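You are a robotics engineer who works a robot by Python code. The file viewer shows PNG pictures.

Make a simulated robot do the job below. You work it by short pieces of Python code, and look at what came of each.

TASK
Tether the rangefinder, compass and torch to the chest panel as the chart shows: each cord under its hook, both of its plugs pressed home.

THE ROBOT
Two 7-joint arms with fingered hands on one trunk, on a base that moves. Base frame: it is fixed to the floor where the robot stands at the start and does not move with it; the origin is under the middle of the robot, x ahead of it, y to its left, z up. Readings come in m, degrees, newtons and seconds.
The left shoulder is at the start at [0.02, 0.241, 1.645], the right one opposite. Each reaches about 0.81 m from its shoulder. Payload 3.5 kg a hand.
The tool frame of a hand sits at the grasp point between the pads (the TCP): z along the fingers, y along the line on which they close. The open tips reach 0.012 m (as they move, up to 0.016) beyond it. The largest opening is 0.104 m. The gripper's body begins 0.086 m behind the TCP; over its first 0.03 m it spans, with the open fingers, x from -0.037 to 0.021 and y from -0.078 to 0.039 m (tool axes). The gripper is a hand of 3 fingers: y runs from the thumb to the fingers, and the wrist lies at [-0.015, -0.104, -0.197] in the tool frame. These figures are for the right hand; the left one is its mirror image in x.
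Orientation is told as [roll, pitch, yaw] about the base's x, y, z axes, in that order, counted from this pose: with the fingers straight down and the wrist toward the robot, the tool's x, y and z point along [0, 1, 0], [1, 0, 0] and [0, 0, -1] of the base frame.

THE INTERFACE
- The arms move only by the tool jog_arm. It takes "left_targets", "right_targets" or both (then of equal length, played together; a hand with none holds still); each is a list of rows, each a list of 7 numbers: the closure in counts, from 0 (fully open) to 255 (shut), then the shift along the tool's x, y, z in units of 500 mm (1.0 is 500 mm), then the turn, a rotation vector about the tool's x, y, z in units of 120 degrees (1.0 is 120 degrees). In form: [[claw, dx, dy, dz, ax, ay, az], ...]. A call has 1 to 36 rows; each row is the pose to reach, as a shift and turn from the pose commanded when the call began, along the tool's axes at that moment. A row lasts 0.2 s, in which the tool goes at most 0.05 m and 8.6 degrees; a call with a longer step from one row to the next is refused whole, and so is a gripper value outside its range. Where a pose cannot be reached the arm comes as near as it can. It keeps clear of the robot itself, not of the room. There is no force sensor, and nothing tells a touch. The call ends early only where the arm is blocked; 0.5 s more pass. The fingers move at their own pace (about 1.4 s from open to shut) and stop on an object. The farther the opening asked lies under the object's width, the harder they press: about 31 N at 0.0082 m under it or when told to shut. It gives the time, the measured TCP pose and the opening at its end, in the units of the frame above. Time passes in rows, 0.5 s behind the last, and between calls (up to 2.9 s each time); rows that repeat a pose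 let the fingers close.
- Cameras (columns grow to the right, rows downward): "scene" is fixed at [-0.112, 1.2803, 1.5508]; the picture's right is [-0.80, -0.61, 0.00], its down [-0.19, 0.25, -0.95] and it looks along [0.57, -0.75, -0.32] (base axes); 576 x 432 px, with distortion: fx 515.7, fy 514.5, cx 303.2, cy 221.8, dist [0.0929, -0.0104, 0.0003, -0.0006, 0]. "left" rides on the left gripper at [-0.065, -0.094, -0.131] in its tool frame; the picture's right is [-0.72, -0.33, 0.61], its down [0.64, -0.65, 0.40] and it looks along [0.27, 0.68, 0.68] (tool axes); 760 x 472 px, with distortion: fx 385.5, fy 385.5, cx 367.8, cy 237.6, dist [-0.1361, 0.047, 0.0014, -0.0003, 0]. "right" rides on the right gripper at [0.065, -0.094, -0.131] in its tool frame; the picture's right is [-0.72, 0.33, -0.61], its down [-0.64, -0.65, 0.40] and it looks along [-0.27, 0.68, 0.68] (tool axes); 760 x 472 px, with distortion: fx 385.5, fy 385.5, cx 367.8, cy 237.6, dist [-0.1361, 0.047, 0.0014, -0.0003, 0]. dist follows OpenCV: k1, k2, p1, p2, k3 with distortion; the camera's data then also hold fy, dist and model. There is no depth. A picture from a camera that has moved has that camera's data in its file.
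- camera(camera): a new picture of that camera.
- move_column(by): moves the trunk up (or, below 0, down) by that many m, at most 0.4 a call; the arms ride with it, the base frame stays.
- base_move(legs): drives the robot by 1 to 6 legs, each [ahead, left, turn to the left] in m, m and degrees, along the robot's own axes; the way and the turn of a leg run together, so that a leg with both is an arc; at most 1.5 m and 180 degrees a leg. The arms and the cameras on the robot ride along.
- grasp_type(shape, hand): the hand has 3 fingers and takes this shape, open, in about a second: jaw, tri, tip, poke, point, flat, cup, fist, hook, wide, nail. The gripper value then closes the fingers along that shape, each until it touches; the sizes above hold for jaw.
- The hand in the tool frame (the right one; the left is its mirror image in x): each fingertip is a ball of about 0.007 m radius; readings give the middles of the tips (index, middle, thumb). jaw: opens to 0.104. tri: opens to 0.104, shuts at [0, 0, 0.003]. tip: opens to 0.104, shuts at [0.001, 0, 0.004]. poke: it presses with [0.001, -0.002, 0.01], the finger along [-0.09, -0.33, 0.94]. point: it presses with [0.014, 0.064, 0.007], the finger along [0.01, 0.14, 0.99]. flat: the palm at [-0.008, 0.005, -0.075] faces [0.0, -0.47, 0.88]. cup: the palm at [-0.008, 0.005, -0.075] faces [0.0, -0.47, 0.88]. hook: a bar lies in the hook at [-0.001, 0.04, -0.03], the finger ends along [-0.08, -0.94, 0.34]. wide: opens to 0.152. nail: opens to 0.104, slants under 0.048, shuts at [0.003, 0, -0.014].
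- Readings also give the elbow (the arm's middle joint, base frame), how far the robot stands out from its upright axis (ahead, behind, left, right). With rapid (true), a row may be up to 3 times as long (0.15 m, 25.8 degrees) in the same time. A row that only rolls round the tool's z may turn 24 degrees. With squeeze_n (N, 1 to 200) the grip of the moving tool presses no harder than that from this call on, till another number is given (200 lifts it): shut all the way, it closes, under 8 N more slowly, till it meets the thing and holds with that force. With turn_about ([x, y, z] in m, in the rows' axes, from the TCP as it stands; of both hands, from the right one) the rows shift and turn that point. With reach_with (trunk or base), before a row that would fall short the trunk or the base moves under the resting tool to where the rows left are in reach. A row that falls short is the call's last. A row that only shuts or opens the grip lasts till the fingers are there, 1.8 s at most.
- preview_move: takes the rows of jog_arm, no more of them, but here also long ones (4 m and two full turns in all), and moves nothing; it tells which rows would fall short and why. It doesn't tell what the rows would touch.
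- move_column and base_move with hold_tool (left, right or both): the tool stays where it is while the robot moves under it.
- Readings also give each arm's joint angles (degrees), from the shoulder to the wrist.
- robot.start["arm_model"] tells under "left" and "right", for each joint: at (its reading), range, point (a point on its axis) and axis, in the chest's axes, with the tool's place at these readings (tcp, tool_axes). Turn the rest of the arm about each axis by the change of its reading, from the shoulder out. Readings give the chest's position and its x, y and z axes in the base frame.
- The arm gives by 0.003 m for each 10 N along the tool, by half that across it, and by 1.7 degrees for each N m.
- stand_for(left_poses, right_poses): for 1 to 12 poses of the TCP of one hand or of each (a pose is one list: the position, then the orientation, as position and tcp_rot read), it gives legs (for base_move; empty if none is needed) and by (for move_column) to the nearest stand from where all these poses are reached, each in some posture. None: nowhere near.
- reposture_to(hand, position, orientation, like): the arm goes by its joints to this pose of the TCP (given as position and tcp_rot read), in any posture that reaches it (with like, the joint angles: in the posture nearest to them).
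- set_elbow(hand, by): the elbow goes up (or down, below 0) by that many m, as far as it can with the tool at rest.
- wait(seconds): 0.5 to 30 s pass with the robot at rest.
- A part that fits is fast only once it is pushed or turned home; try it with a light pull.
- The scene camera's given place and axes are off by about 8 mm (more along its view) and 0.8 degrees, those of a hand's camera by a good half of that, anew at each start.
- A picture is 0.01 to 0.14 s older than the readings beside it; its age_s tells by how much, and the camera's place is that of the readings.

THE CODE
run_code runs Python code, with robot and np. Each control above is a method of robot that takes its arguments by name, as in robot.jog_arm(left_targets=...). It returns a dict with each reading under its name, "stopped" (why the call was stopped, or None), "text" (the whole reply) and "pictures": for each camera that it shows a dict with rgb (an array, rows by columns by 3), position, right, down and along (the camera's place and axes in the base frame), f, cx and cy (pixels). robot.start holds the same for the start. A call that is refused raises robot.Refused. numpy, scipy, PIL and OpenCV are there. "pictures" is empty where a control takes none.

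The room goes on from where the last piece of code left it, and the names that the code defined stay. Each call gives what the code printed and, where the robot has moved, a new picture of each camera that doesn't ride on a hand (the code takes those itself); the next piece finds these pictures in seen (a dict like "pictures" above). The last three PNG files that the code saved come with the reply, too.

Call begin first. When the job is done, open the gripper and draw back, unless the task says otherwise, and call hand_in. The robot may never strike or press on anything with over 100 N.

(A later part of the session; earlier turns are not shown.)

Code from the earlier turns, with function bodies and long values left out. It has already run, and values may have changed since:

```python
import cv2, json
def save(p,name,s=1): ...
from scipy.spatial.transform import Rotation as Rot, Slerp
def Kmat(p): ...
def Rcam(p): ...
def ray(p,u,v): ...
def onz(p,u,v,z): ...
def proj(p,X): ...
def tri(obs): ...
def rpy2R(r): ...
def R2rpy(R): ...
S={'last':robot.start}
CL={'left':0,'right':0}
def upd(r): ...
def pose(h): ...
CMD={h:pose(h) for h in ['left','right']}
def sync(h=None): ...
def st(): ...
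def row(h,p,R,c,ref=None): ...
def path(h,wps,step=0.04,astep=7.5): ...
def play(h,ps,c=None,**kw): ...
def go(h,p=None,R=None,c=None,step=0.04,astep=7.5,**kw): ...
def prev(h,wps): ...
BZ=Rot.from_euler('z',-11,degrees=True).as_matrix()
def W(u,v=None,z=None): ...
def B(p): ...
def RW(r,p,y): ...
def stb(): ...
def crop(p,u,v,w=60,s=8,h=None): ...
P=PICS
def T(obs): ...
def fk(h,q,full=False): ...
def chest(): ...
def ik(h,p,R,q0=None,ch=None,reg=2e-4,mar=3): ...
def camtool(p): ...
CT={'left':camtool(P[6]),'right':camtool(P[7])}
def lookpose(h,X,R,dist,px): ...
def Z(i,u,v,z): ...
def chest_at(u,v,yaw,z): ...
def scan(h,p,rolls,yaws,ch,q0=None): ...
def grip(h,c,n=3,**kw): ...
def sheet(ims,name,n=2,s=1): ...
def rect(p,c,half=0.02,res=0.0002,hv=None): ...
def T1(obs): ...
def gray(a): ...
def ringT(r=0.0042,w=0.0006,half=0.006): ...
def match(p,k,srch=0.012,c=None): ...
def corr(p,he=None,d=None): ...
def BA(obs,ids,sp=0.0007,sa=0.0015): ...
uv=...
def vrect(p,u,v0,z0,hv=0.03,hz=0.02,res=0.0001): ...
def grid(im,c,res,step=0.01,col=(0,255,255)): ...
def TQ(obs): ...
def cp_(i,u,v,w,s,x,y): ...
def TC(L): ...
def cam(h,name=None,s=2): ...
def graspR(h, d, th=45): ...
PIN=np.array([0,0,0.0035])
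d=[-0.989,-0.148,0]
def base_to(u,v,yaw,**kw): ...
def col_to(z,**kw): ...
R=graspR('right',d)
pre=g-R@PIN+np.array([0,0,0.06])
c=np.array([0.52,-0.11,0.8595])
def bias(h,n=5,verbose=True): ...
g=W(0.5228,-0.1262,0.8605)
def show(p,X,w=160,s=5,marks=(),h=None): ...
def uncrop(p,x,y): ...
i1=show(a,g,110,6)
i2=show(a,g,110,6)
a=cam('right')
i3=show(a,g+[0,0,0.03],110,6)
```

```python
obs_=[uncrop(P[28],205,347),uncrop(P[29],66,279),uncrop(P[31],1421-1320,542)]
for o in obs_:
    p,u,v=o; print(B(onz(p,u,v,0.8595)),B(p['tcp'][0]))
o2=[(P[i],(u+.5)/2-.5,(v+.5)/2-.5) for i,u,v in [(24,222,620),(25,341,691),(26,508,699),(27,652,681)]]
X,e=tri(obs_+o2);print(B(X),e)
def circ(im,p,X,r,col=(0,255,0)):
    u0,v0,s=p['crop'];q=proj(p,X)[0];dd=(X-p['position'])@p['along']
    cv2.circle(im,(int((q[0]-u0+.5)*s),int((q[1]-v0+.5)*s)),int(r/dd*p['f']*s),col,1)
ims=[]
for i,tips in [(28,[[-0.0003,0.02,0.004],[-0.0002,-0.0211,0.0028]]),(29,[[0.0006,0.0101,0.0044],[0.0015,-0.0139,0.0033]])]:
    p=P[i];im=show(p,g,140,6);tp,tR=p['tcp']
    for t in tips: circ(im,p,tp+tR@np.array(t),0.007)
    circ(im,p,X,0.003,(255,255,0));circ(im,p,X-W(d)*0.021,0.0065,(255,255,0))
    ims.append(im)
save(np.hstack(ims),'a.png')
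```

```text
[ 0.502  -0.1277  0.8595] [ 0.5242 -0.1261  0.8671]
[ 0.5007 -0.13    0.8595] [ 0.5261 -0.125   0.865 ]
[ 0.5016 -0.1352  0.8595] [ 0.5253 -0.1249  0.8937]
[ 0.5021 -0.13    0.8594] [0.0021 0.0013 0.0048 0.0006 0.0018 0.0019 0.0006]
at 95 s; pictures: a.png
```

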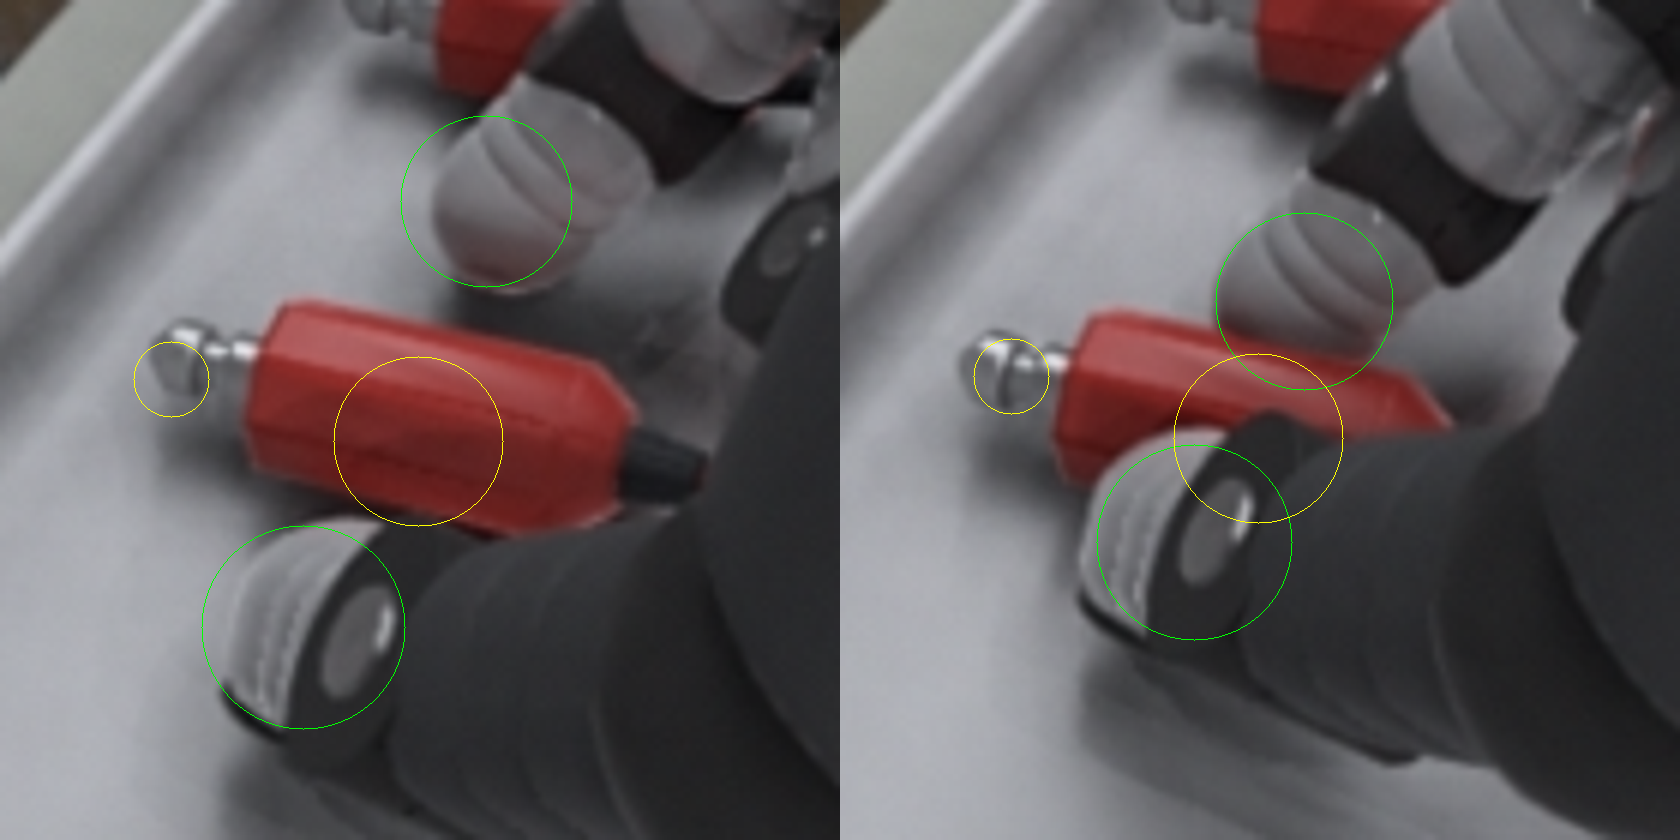

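```python
grip('right',185,4,squeeze_n=200)
a=cam('right');save(show(a,g,160,5),'b.png')
g=W(0.5225,-0.1315,0.8605)
go('right',g-R@PIN+[0,0,0.008],R,step=0.008)
ref=None;ims=[]
for dz in [5,3,2,1,0,-1,-2,-3,-4]:
    go('right',g-R@PIN+[0,0,dz/1000],R)
    a=cam('right');gg=gray(a['rgb'])
    if ref is None:
        uv=proj(a,W(0.4966,-0.0874,0.8592))[0].round().astype(int);ref=gg[uv[1]-10:uv[1]+10,uv[0]-10:uv[0]+22]
    G=cv2.resize(gg[uv[1]-30:uv[1]+20,uv[0]-25:uv[0]+35],None,fx=8,fy=8,interpolation=cv2.INTER_CUBIC);Tm=cv2.resize(ref,None,fx=8,fy=8,interpolation=cv2.INTER_CUBIC)
    loc=cv2.minMaxLoc(cv2.matchTemplate(G,Tm,cv2.TM_CCOEFF_NORMED))[3]
    print(dz,(B(pose('right')[0]-CMD['right'][0])*1000).round(1),np.array(loc)/8,S['last']['right_fingertips'])
    if dz in(0,-4): ims.append(show(a,g,140,6))
save(np.hstack(ims),'a.png')
go('right',g-R@PIN+[0,0,0.002],R)
```

```text
right gap 0.0283 [[0.0002, 0.0207, 0.0037], [-0.0085, -0.0043, -0.0472], [-0.0002, -0.0218, 0.0033]]
pic 32 right
pic 33 right
5 [ 0.7 -0.2  1.3] [15. 20.] [[0.0002, 0.0207, 0.0037], [-0.0085, -0.0043, -0.0472], [-0.0002, -0.0218, 0.0033]]
pic 34 right
3 [0.6 0.3 0.3] [14.375 17.75 ] [[0.0002, 0.0207, 0.0037], [-0.0085, -0.0043, -0.0472], [-0.0002, -0.0218, 0.0033]]
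pic 35 right
2 [ 0.1 -0.1  0.8] [15.125 16.75 ] [[0.0002, 0.0207, 0.0037], [-0.0085, -0.0043, -0.0472], [0.0018, -0.0218, 0.0038]]
pic 36 right
1 [ 0.  -0.5  1.6] [15.   16.25] [[0.0002, 0.0207, 0.0037], [-0.0085, -0.0043, -0.0472], [0.0018, -0.0218, 0.0038]]
pic 37 right
0 [ 1.5 -0.2  3.3] [13.625 16.   ] [[0.0002, 0.0207, 0.0037], [-0.0085, -0.0043, -0.0472], [0.0018, -0.0218, 0.0038]]
pic 38 right
-1 [ 0.2 -0.3  2.8] [13.25 17.  ] [[0.0001, 0.0199, 0.0036], [-0.0099, -0.0043, -0.0477], [0.0008, -0.0232, 0.0032]]
pic 39 right
-2 [0.9 0.1 5.2] [13.875 16.125] [[-0.0002, 0.0206, 0.0037], [-0.0099, -0.0043, -0.0477], [0.0012, -0.0219, 0.0036]]
DEV right [ 0.001  -0.0001  0.0062] 0.32188420811471324
time: 103.2
left_position: [0.6805, 0.35, 1.1694]
left_tcp_rot: [-0.1, 0.0, -21.4]
left_finger_gap: 0.026
left_shape: tip
left_fingertips: [[0.0004, 0.0201, 0.0038], [0.0094, -0.0045, -0.0466], [0.0006, -0.0208, 0.0029]]
left_joint angles: [52.7, 53.2, -24.9, 117.7, 64.6, -92.7, 21.8]
left_elbow: [0.4221, 0.5526, 1.2044]
right_position: [0.4913, -0.229, 0.8662]
right_tcp_rot: [45.1, -0.1, 87.8]
right_finger_gap: 0.0298
right_shape: tip
right_fingertips: [[-0.0002, 0.0206, 0.0037], [-0.0099, -0.0043, -0.0477], [0.0012, -0.0219, 0.0036]]
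right_joint angles: [34.5, 40.6, -45.1, 58.0, 99.0, -103.5
pic 40 right
-3 [1.  0.1 6.2] [13.75  16.125] [[-0.0002, 0.0206, 0.0037], [-0.0099, -0.0043, -0.0477], [0.0012, -0.0219, 0.0036]]
DEV right [ 0.0013 -0.0002  0.0071] 0.32188420811471324
time: 103.8
left_position: [0.6805, 0.3497, 1.1689]
left_tcp_rot: [-0.1, 0.0, -21.4]
left_finger_gap: 0.026
left_shape: tip
left_fingertips: [[0.0004, 0.0201, 0.0038], [0.0094, -0.0045, -0.0466], [0.0006, -0.0208, 0.0029]]
left_joint angles: [52.7, 53.2, -25.0, 117.7, 64.6, -92.7, 21.8]
left_elbow: [0.4221, 0.5526, 1.2044]
right_position: [0.4916, -0.2291, 0.8661]
right_tcp_rot: [45.1, -0.1, 87.8]
right_finger_gap: 0.0295
right_shape: tip
right_fingertips: [[-0.0002, 0.0206, 0.0037], [-0.0099, -0.0043, -0.0477], [0.0012, -0.0219, 0.0036]]
right_joint angles: [34.7, 40.4, -45.1, 57.5, 98.8, -10
pic 41 right
-4 [1.3 0.  7.1] [13.375 15.75 ] [[-0.0002, 0.0206, 0.0037], [-0.0099, -0.0043, -0.0477], [0.0012, -0.0219, 0.0036]]
at 104 s; pictures: scene, b.png, a.png
```

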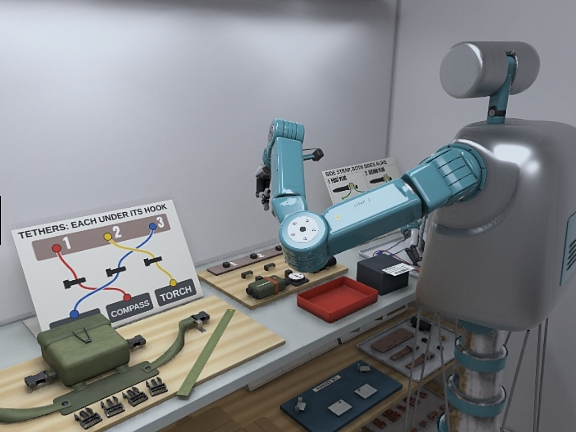

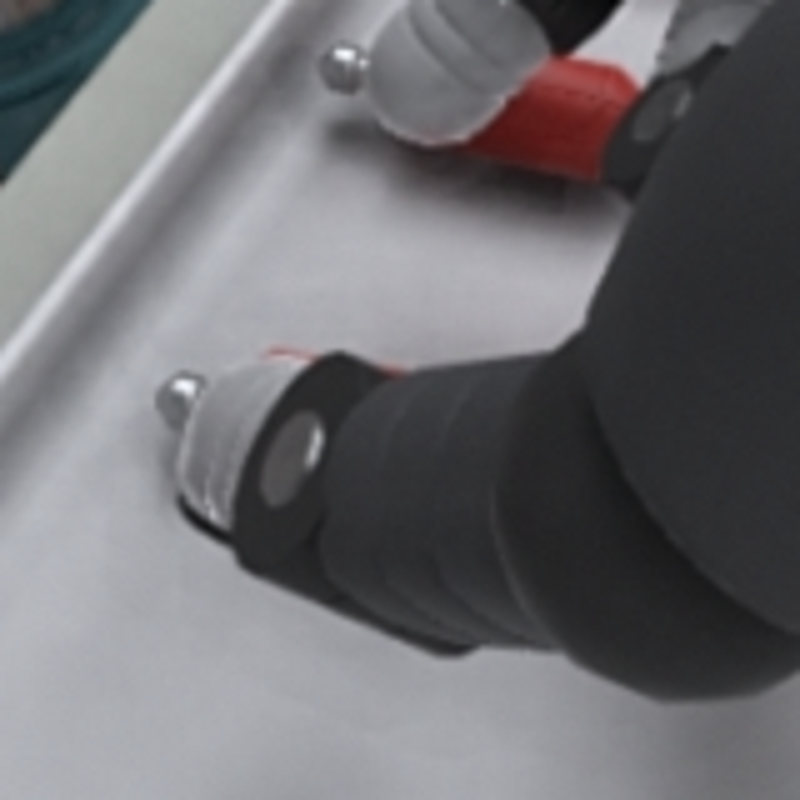

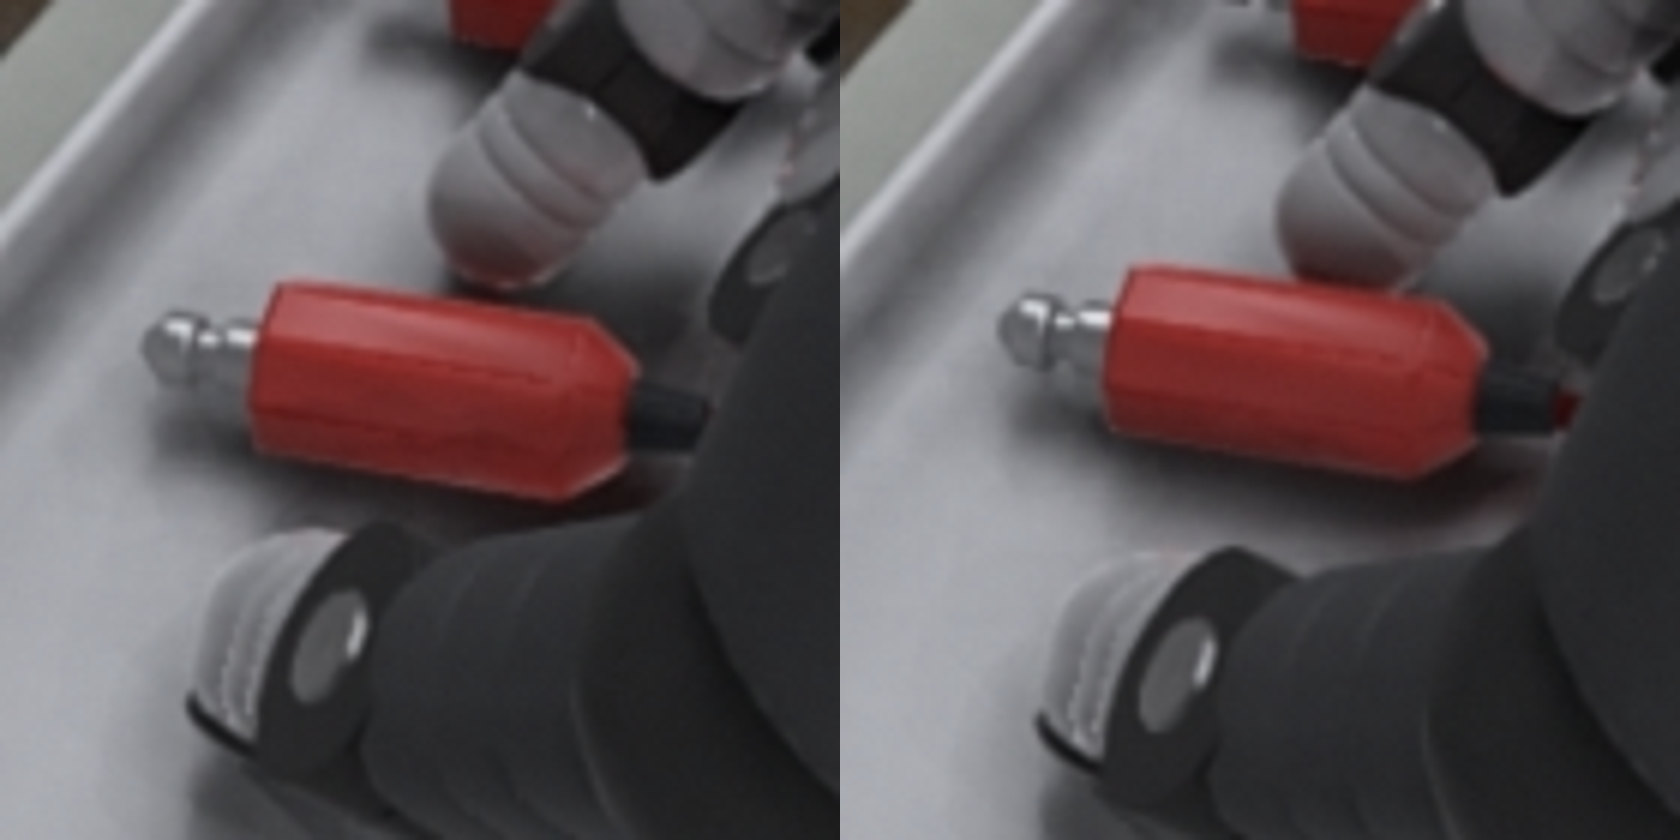

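```python
_play=play
def play(h,ps,c=None,tol=0.006,**kw):
    if c is not None: CL[h]=c
    while ps:
        k=0
        while k<min(36,len(ps)) and np.degrees(np.linalg.norm(Rot.from_matrix(CMD[h][1].T@ps[k][1]).as_rotvec()))<115 and np.linalg.norm(ps[k][0]-CMD[h][0])<0.49: k+=1
        ch,ps=ps[:k],ps[k:]
        r=upd(robot.jog_arm(**{h+'_targets':[row(h,p,R,CL[h]) for p,R in ch]},**kw))
        CMD[h]=ch[-1]
        p,R=pose(h); e=p-CMD[h][0]; ea=np.degrees(np.linalg.norm(Rot.from_matrix(R.T@CMD[h][1]).as_rotvec()))
        extra=[l for l in r['text'].split('\n') if not any(l.startswith(s) for s in ['time','left_','right_','trunk t','robot x','stands out','chest '])]
        if extra and any(extra): print('NOTE',extra)
        if r['stopped'] or np.linalg.norm(e)>tol or ea>3:
            print('DEV',h,(B(e)*1000).round(1),round(ea,1))
            if r['stopped']: sync(h)
            return False
    return True
go('right',g+[0,0,0.14],R,step=0.02)
Xr=W(0.60,0.06,1.05);Rr=RW(45,0,0)
go('right',Xr,Rr,c=225)
Rl=RW(0,0,-75);pl=lookpose('left',Xr,Rl,0.2,(560,200))
print(B(pl),B(pl+Rl@CT['left'][0]),ik('left',pl,Rl)[:3]);print(prev('left',[(pl,Rl)]))
```

```text
NOTE ["right joints allow a turn about the tool's z of: [230.0, -80.0]"]
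NOTE ["right joints allow a turn about the tool's z of: [100.0, -40.0]"]
[0.6852 0.0943 1.0866] [0.5989 0.168  1.2183] (array([ 67.142 ,  -4.8665, -50.1505,  67.9192,  64.7258, -80.8624, -28.9002]), np.float64(1.695644959865474e-05), np.float64(0.0050911075466738434))
every row is in reach
left fingertips at the last pose, as now bent (base frame): [[0.692, -0.059, 1.08], [0.699, -0.035, 1.131], [0.689, -0.018, 1.081]]
at 110 s; pictures: scene
```

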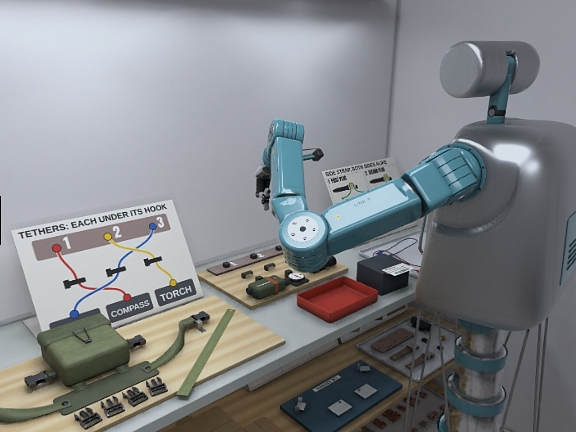

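```python
pl=lookpose('left',Xr,Rl,0.22,(570,200))
go('left',pl+W(0,0.1,0.03),Rl);go('left',pl,Rl)
ims=[];a=cam('left');ims.append(show(a,Xr+Rr@np.array([0,0,-0.02]),200,4));print(S['last']['right_fingertips'])
b=cam('right');ims2=[show(b,Xr,200,4)]
r=upd(robot.grasp_type(shape='nail',hand='right'));grip('right',200)
a=cam('left');ims.append(show(a,Xr+Rr@np.array([0,0,-0.02]),200,4));b=cam('right');ims2.append(show(b,Xr,200,4))
save(np.vstack([np.hstack(ims),np.hstack(ims2)]),'a.png')
```

```text
NOTE ["left joints allow a turn about the tool's z of: [50.0, -170.0]"]
NOTE ["left joints allow a turn about the tool's z of: [30.0, -120.0]"]
pic 42 left
[[0.0008, 0.0126, 0.0037], [-0.0099, -0.0043, -0.0477], [0.0004, -0.0143, 0.0028]]
pic 43 right
right gap 0.0229 [[0.0025, 0.0186, -0.0139], [-0.0094, -0.0043, -0.0471], [0.0013, -0.0197, -0.0144]]
pic 44 left
pic 45 right
at 117 s; pictures: scene, a.png
```

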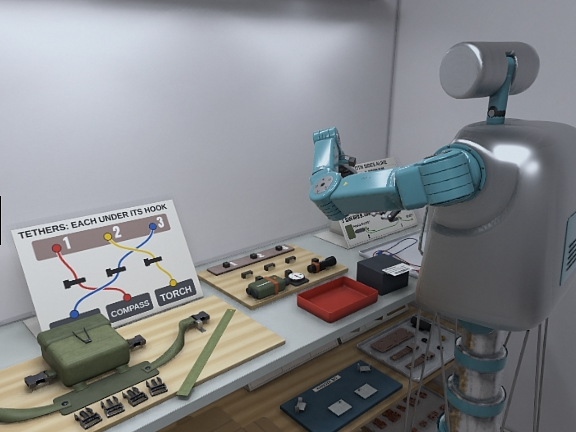

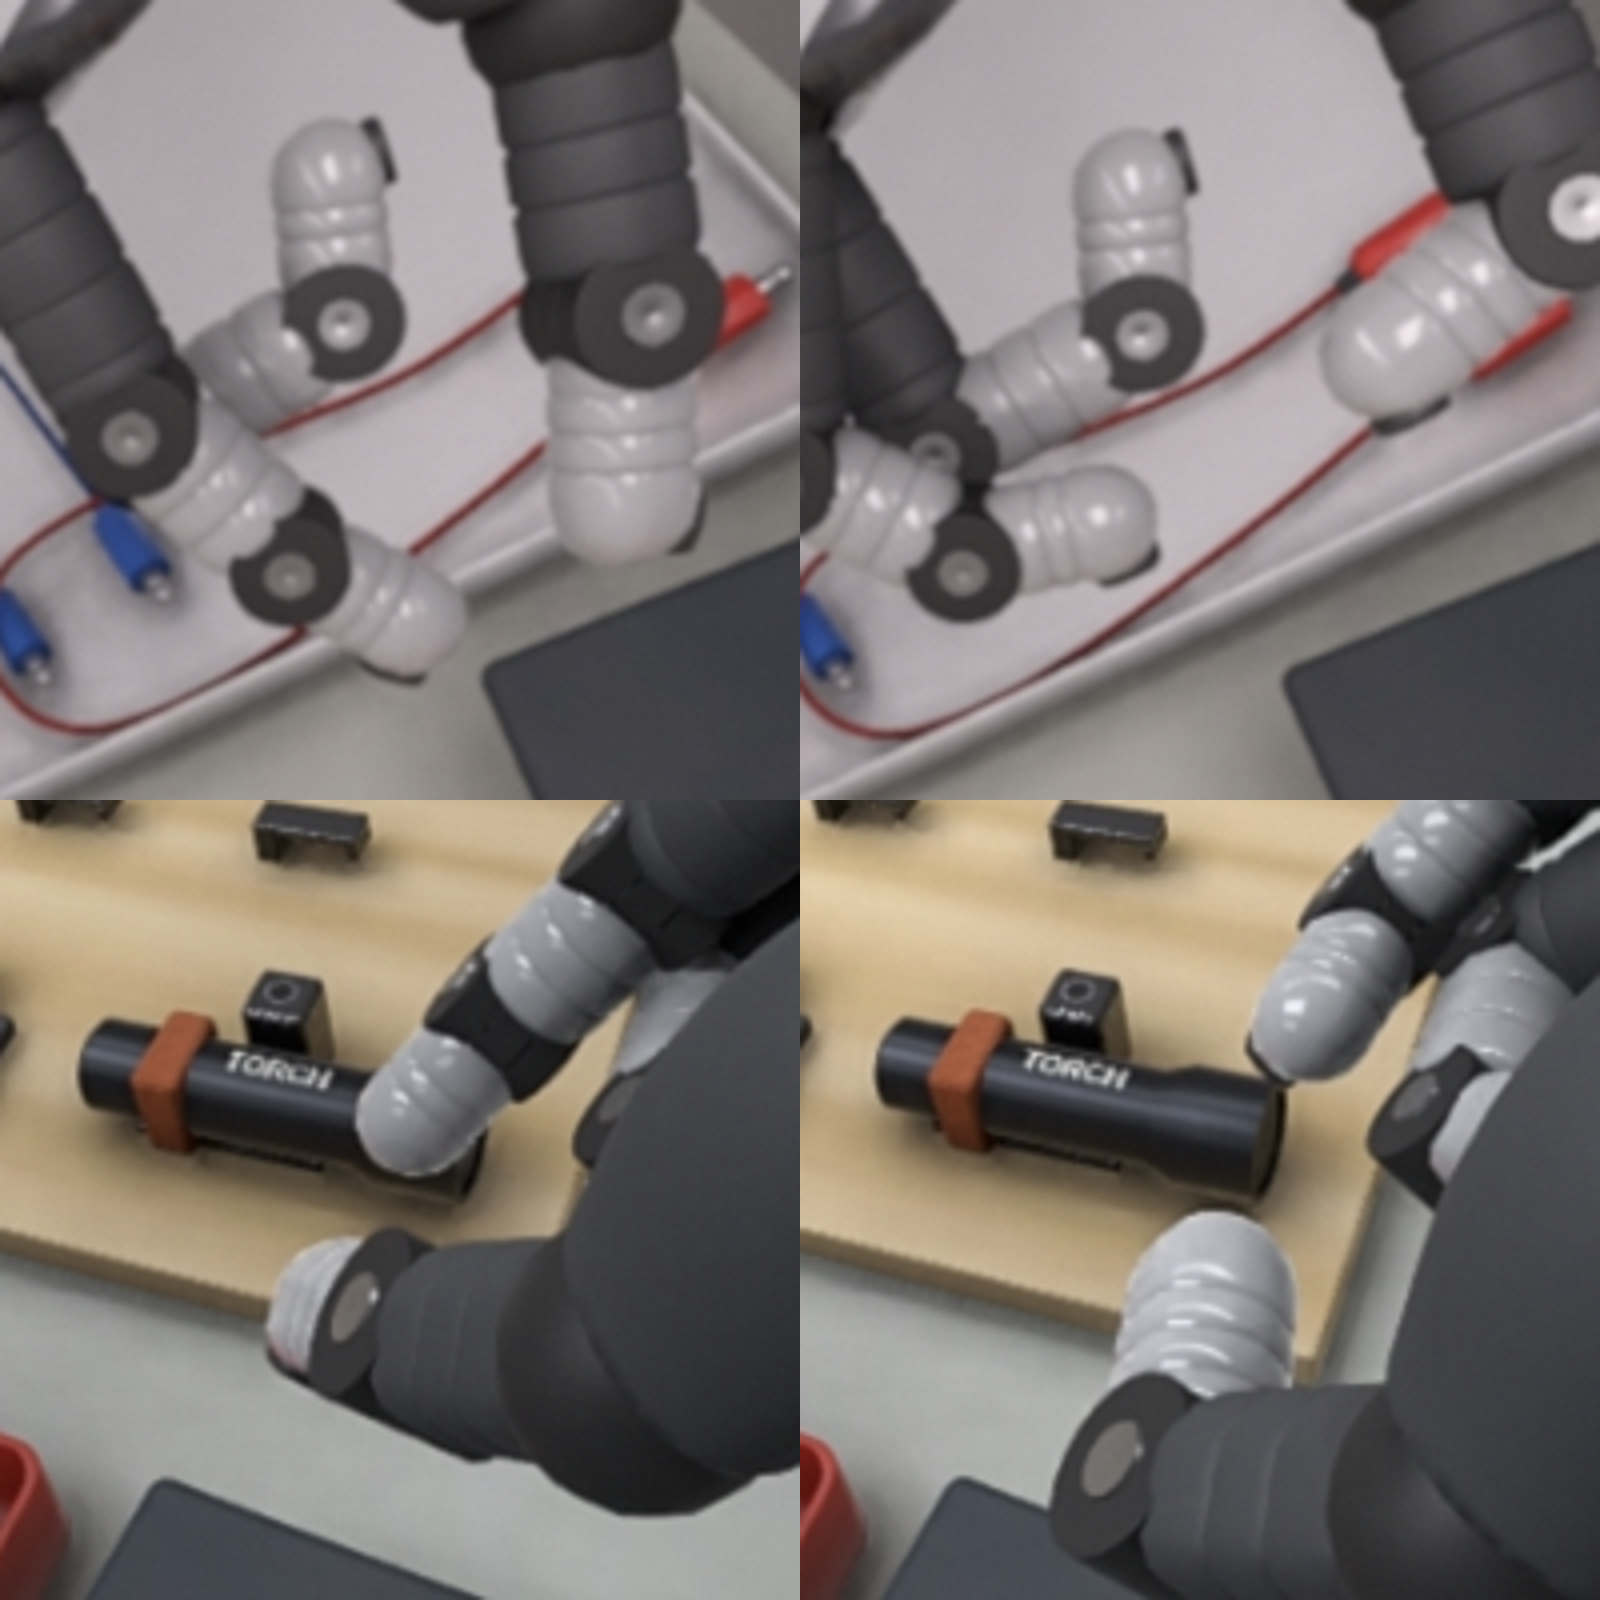

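```python
go('left',pl+W(-0.03,0.25,0.05),RW(0,0,-30))
r=upd(robot.grasp_type(shape='tip',hand='right'));grip('right',190)
for i in [37,41]:
    c=np.array([0.52,-0.13,0.8594])
X1=onz(*uncrop(P[41],1030-840,332),0.8594);X2=onz(*uncrop(P[41],1555-840,405),0.8594)
print(B(X1),B(X2));d=B(X1-X2);d/=np.linalg.norm(d);print(d)
g=X1-W(d)*0.021
R=graspR('right',d,90);print(R2rpy(BZ.T@R))
print(prev('right',[(g+[0,0,0.15],R),(g+[0,0,0.005],R)]))
go('right',g+[0,0,0.15],R);go('right',g+[0,0,0.03],R,step=0.02);stb()
bias('right')
a=cam('right');save(show(a,g,160,5,marks=[g,X1,X2]),'a.png')
```

```text
NOTE ["left joints allow a turn about the tool's z of: [110.0, -180.0]"]
right gap 0.0228 [[-0.0002, 0.02, 0.0047], [-0.0094, -0.0043, -0.0471], [-0.0007, -0.0205, 0.0026]]
[ 0.5003 -0.1306  0.8594] [ 0.5416 -0.1199  0.8594]
[-0.9681 -0.2506  0.    ]
[  0.       0.     104.5116]
every row is in reach
right fingertips at the last pose, as now bent (base frame): [[0.486, -0.204, 0.861], [0.496, -0.227, 0.912], [0.488, -0.243, 0.862]]
NOTE ["right joints allow a turn about the tool's z of: [40.0, -180.0]"]
NOTE ["right joints allow a turn about the tool's z of: [30.0, -180.0]"]
left B [0.6601 0.3521 1.1521] [  0.1   0.  -29.9] gap 0.026 tip q [63.6, 35.4, -40.6, 106.4, 62.9, -88.5, 12.1] elb [0.391 0.565 1.199]
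right B [ 0.5199 -0.1258  0.8892] [  0.1  -0.2 104.8] gap 0.023 tip q [22.4, 74.1, -53.4, 109.2, 103.6, -52.4, -81.8] elb [ 0.37  -0.38   1.216]
t 126.7 base [0.1888 0.1201] 10.2 chest [0.2098 0.1234 1.3092] [0.9981, -0.0182, -0.0596] [-0.404, 0.351] [0.549, 0.24, 0.476, 0.594]
NOTE ["right joints allow a turn about the tool's z of: [30.0, -180.0]"]
NOTE ["right joints allow a turn about the tool's z of: [30.0, -180.0]"]
NOTE ["right joints allow a turn about the tool's z of: [30.0, -180.0]"]
NOTE ["right joints allow a turn about the tool's z of: [30.0, -180.0]"]
NOTE ["right joints allow a turn about the tool's z of: [30.0, -180.0]"]
bias mm [-0.2 -0.8  0. ] sd [0.2 0.2 0.1] deg [0.09 0.06 0.29]
pic 46 right
at 128 s; pictures: scene, a.png
```

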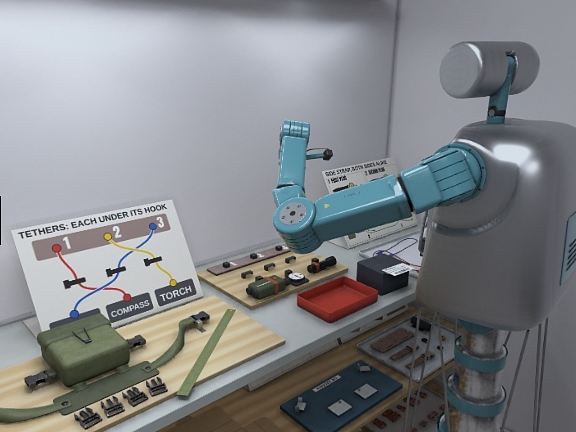

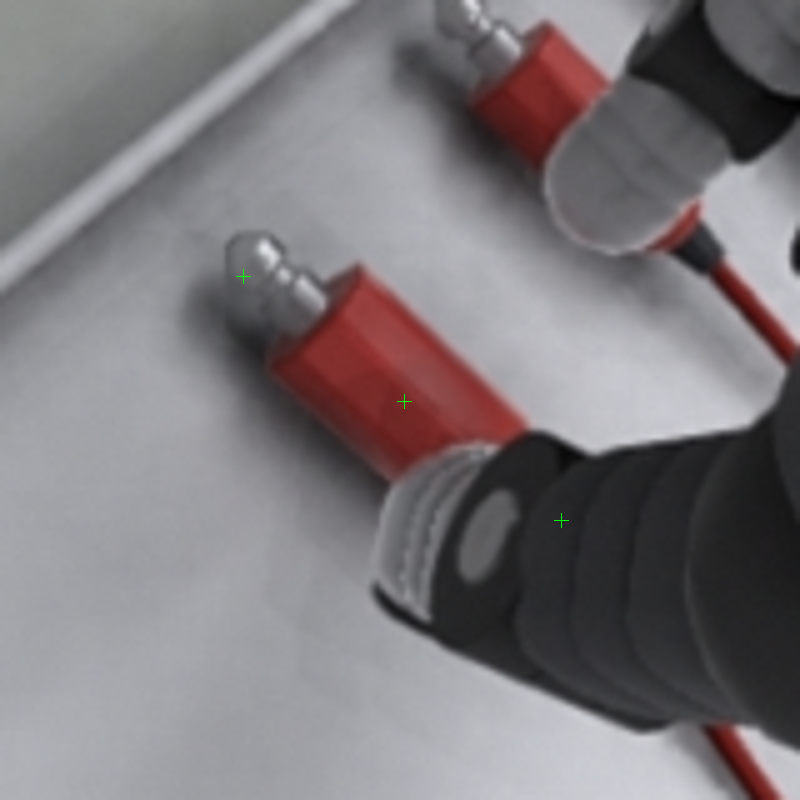

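```python
def play(h,ps,c=None,tol=0.006,**kw):
    if c is not None: CL[h]=c
    while ps:
        k=0
        while k<min(36,len(ps)) and np.degrees(np.linalg.norm(Rot.from_matrix(CMD[h][1].T@ps[k][1]).as_rotvec()))<115 and np.linalg.norm(ps[k][0]-CMD[h][0])<0.49: k+=1
        ch,ps=ps[:k],ps[k:]
        r=upd(robot.jog_arm(**{h+'_targets':[row(h,p,R,CL[h]) for p,R in ch]},**kw))
        CMD[h]=ch[-1]
        p,R=pose(h); e=p-CMD[h][0]; ea=np.degrees(np.linalg.norm(Rot.from_matrix(R.T@CMD[h][1]).as_rotvec()))
        extra=[l for l in r['text'].split('\n') if not any(l.startswith(s) for s in ['time','left_','right_','trunk t','robot x','stands out','chest ','left joints allow','right joints allow'])]
        if extra and any(extra): print('NOTE',extra)
        if r['stopped'] or np.linalg.norm(e)>tol or ea>3:
            print('DEV',h,(B(e)*1000).round(1),round(ea,1))
            if r['stopped']: sync(h)
            return False
    return True
def err(h): return (B(pose(h)[0]-CMD[h][0])*1000).round(1)
X1=onz(*uncrop(a,255,259),0.8594);print(B(X1))
g=X1-W(d)*0.021
for z in [0.870,0.866,0.865,0.864,0.863,0.862]:
    go('right',np.r_[g[:2],z],R,step=0.006);print(z,err('right'),S['last']['right_fingertips'])
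a=cam('right');i0=show(a,g,110,6,marks=[g])
grip('right',255,4,squeeze_n=5)
a=cam('right');i1=show(a,g,110,6);print(err('right'))
save(np.hstack([i0,i1]),'a.png')
```

```text
[ 0.5    -0.1283  0.8594]
0.87 [ 0.  -0.  -0.7] [[-0.0002, 0.02, 0.0047], [-0.0094, -0.0043, -0.0471], [0.0002, -0.0211, 0.0028]]
0.866 [-0.2  0.2  0.5] [[-0.0002, 0.02, 0.0047], [-0.0094, -0.0043, -0.0471], [0.0002, -0.0211, 0.0028]]
0.865 [-0.3  0.2  1.3] [[-0.0003, 0.0195, 0.0037], [-0.0094, -0.0043, -0.0471], [0.0002, -0.0211, 0.0028]]
0.864 [-0.6 -0.4 -0.5] [[0.0007, 0.0125, 0.0012], [-0.0095, -0.0025, -0.049], [0.0013, -0.0125, 0.0013]]
0.863 [-0.3  1.4  4. ] [[-0.0004, 0.023, 0.0049], [-0.0083, -0.0037, -0.0466], [0.0002, -0.0251, 0.004]]
0.862 [-0.1  1.1  4.8] [[-0.0006, 0.023, 0.0043], [-0.0083, -0.0037, -0.0466], [0.0002, -0.0251, 0.004]]
pic 47 right
right gap 0.0262 [[-0.0003, 0.0219, 0.0042], [-0.0083, -0.0037, -0.0466], [0.0006, -0.0228, 0.003]]
pic 48 right
[-0.4  1.5  4.6]
at 139 s; pictures: scene, a.png
```

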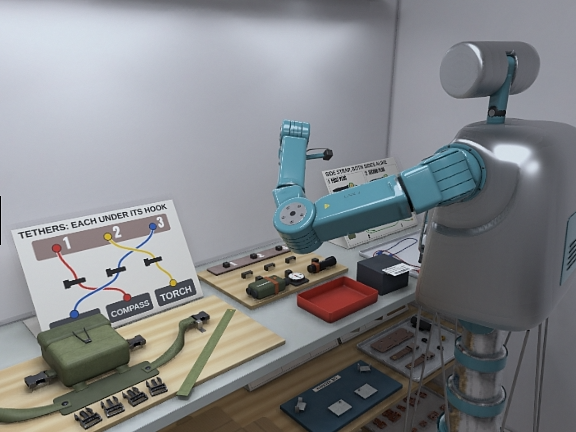

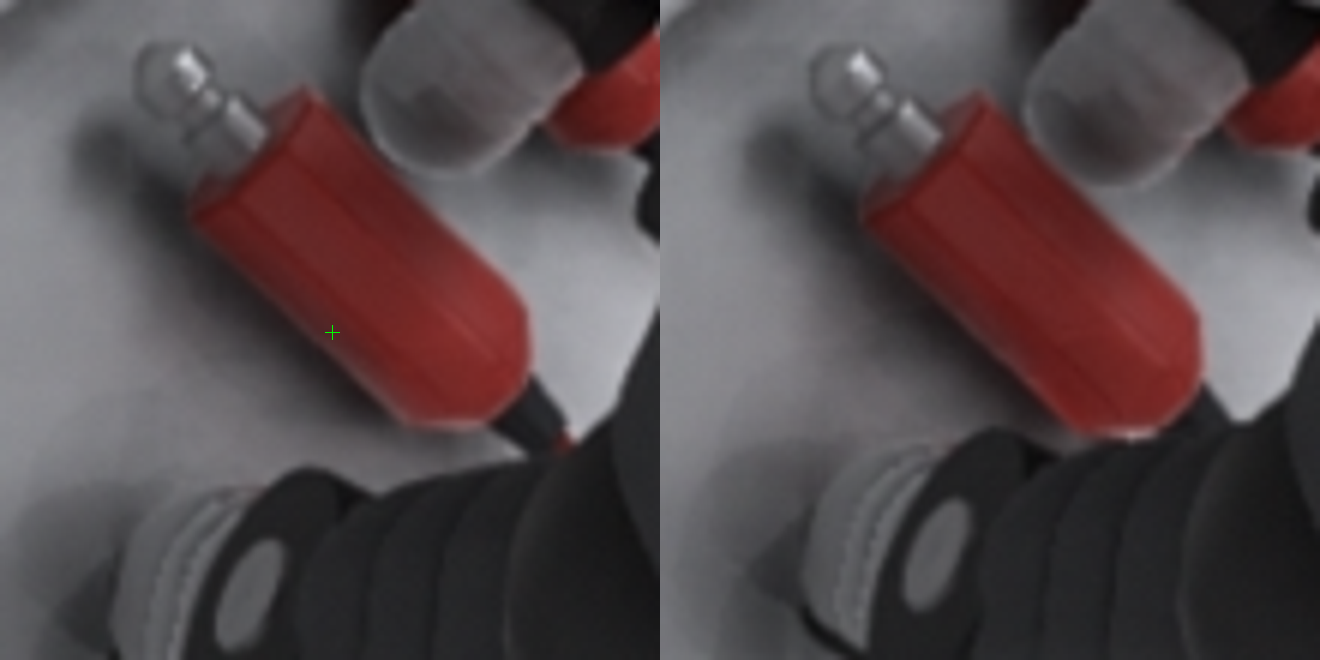

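```python
X1=onz(*uncrop(P[48],852-660,84),0.8597);X2=onz(*uncrop(P[47],565,437),0.8597);X1b=onz(*uncrop(P[47],175,80),0.8597)
print(B(X1),B(X1b),B(X2));d=B(X1b-X2);d/=np.linalg.norm(d);print(d)
go('right',np.r_[g[:2],0.870],R,c=190,step=0.004)
g=X1-W(d)*0.021;R=graspR('right',d,90)
go('right',np.r_[g[:2],0.869],R,step=0.004)
go('right',np.r_[g[:2],0.866],R,step=0.002);print(err('right'),S['last']['right_fingertips'])
a=cam('right');i0=show(a,g,110,6,marks=[g])
grip('right',255,5,squeeze_n=5)
a=cam('right');i1=show(a,g,110,6);print(err('right'))
save(np.hstack([i0,i1]),'a.png')
```

```text
[ 0.4989 -0.1186  0.8597] [ 0.4981 -0.1195  0.8597] [ 0.541  -0.1119  0.8597]
[-0.9846 -0.1748  0.    ]
[-1.4  1.2  0.4] [[0.0004, 0.0205, 0.0039], [-0.0083, -0.0037, -0.0466], [0.0005, -0.0208, 0.0034]]
pic 49 right
right gap 0.006 [[0.0007, 0.0098, 0.0054], [-0.0089, -0.0033, -0.0546], [0.0005, -0.0129, 0.003]]
pic 50 right
[-1.3  1.   0.7]
at 144 s; pictures: scene, a.png
```

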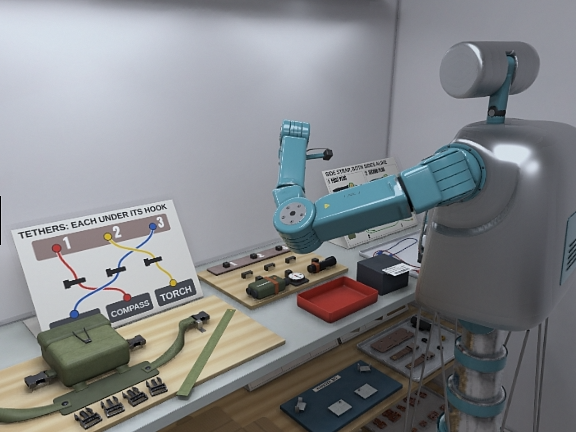

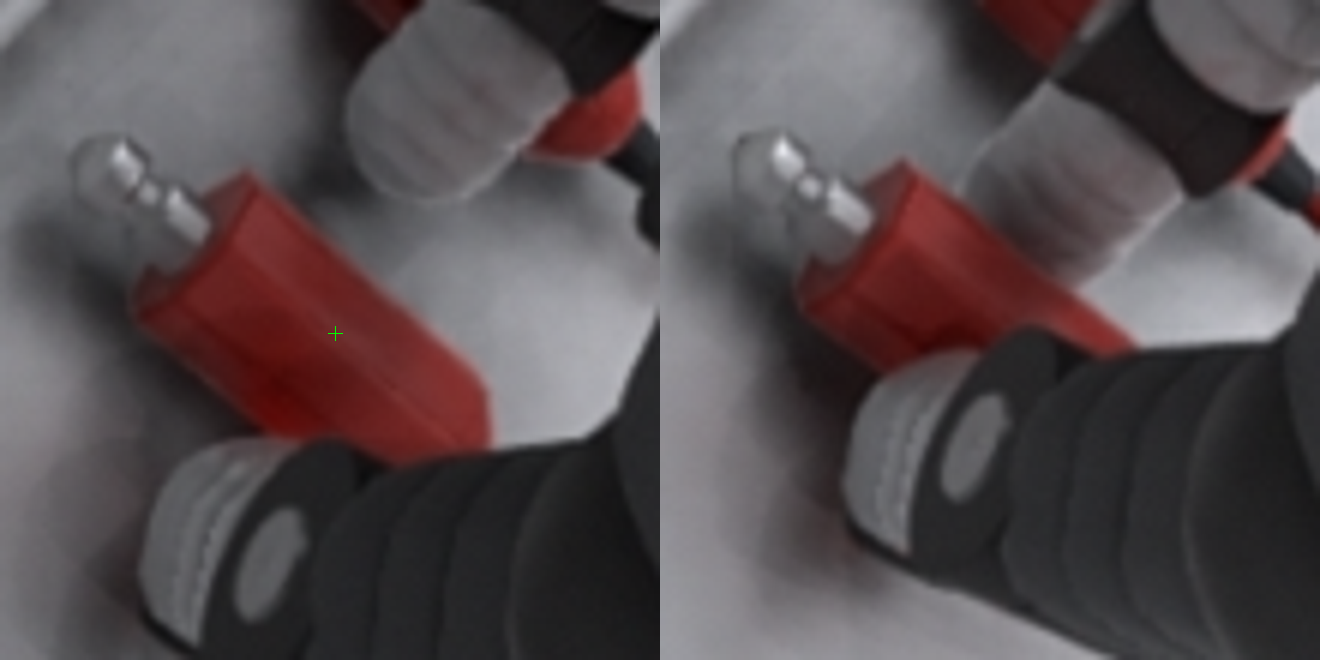

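```python
go('right',np.r_[g[:2],0.876],R,step=0.003);print(S['last']['right_finger_gap'],S['last']['right_fingertips'])
a=cam('right');i0=show(a,pose('right')[0],110,6)
go('right',np.r_[g[:2],0.90],R,step=0.006);print(S['last']['right_finger_gap'],S['last']['right_fingertips'])
a=cam('right');i1=show(a,pose('right')[0],110,6)
save(np.hstack([i0,i1]),'a.png')
```

```text
0.0059 [[0.0007, 0.0098, 0.0054], [-0.0087, -0.0023, -0.0572], [0.0005, -0.0129, 0.003]]
pic 51 right
0.0058 [[0.0007, 0.0098, 0.0054], [-0.0087, -0.0023, -0.0572], [0.0005, -0.0129, 0.003]]
pic 52 right
at 146 s; pictures: scene, a.png
```

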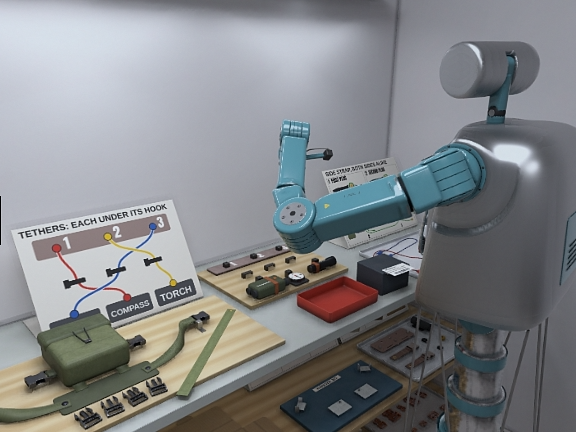

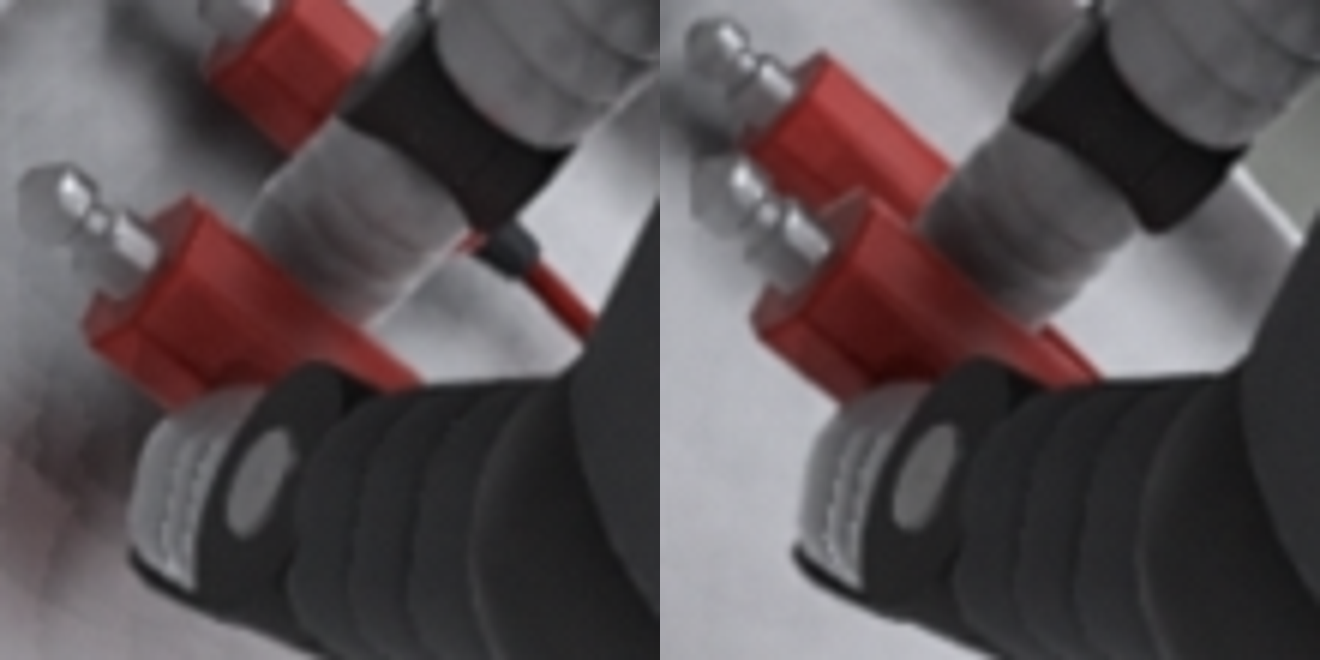

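```python
def toolray(p,u,v):
    o,dd=ray(p,u,v);tp,tR=p['tcp'];return tR.T@(o-tp),tR.T@dd
def ony(p,u,v,y=-0.0012):
    o,dd=toolray(p,u,v);return o+dd*(y-o[1])/dd[1]
for i,xy in [(50,(771-660,166)),(51,(58,203)),(52,(730-660,190))]: print(ony(*uncrop(P[i],*xy)))
go('right',np.r_[g[:2],0.96],R,step=0.01);print(S['last']['right_finger_gap'])
Xr=pose('right')[0]
for rp in [(0,0,-75),(0,-15,-60),(-20,-10,-80),(0,-20,-90)]:
    Rl=RW(*rp);pl=lookpose('left',Xr,Rl,0.27,(570,200))
    print(rp,B(pl),B(pl+Rl@CT['left'][0]),ik('left',pl,Rl)[:3])
```

```text
[ 0.0204 -0.0012  0.0082]
[ 0.0213 -0.0012  0.0076]
[ 0.0216 -0.0012  0.0049]
0.0058
(0, 0, -75) [ 0.6084 -0.0444  1.0574] [0.5221 0.0292 1.1891] (array([ 64.6276, -17.9964, -64.1706,  68.5678,  57.0128, -71.9356, -11.6413]), np.float64(1.23688491024451e-05), np.float64(0.002999659074827894))
(0, -15, -60) [ 0.5754 -0.0031  1.0426] [0.4576 0.0724 1.1457] (array([ 48.8926,  -0.0713, -66.3064, 101.9979,  35.7077, -64.2625,  12.049 ]), np.float64(4.943406235462934e-06), np.float64(0.00170378584493402))
(-20, -10, -80) [ 0.639  -0.039   1.0072] [0.6036 0.0739 1.1345] (array([ 75.5397, -20.    , -89.0803,  32.2173, 124.6254, -56.3004, -50.7175]), np.float64(0.006625292867833163), np.float64(1.9679835503173482))
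(0, -20, -90) [ 0.6234 -0.0395  1.0364] [0.5591 0.0934 1.1282] (array([ 53.9364, -14.0313, -52.3964,  63.2226,  73.3672, -63.8856, -49.2687]), np.float64(1.7959318098016523e-05), np.float64(0.005448154048389603))
at 148 s; pictures: scene
```

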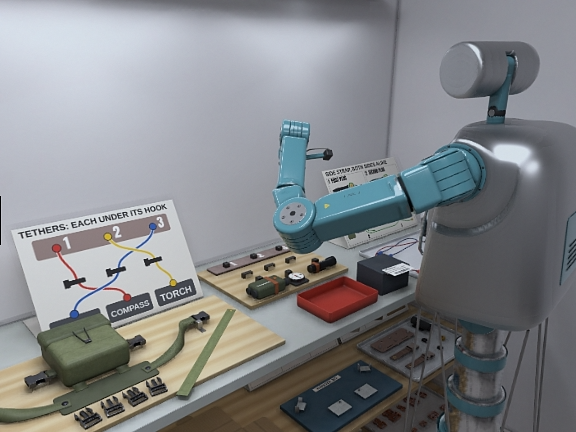

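```python
a=cam('right');i0=show(a,pose('right')[0],110,6)
go('right',W(0.58,-0.11,0.98),RW(0,0,30),step=0.015,astep=5)
Xr=pose('right')[0]
Rl=RW(0,-20,-75);pl=lookpose('left',Xr,Rl,0.27,(570,200));print(B(pl),ik('left',pl,Rl)[:3])
go('left',pl+W(0,0.1,0.04),Rl);go('left',pl,Rl)
a=cam('right');i1=show(a,pose('right')[0],110,6)
b=cam('left','b.png');i2=show(b,pose('right')[0],110,6)
save(np.hstack([i0,i1,i2]),'a.png');print(S['last']['right_finger_gap'],S['last']['right_fingertips'])
```

```text
pic 53 right
[ 0.6603 -0.0106  1.0561] (array([ 55.7534,  -7.4048, -55.0157,  72.3106,  65.6045, -56.8305, -30.0469]), np.float64(1.2619517359208358e-05), np.float64(0.003486445145626643))
pic 54 right
pic 55 left
0.0058 [[0.0007, 0.0098, 0.0054], [-0.0087, -0.0023, -0.0572], [0.0005, -0.0129, 0.003]]
at 157 s; pictures: scene, b.png, a.png
```

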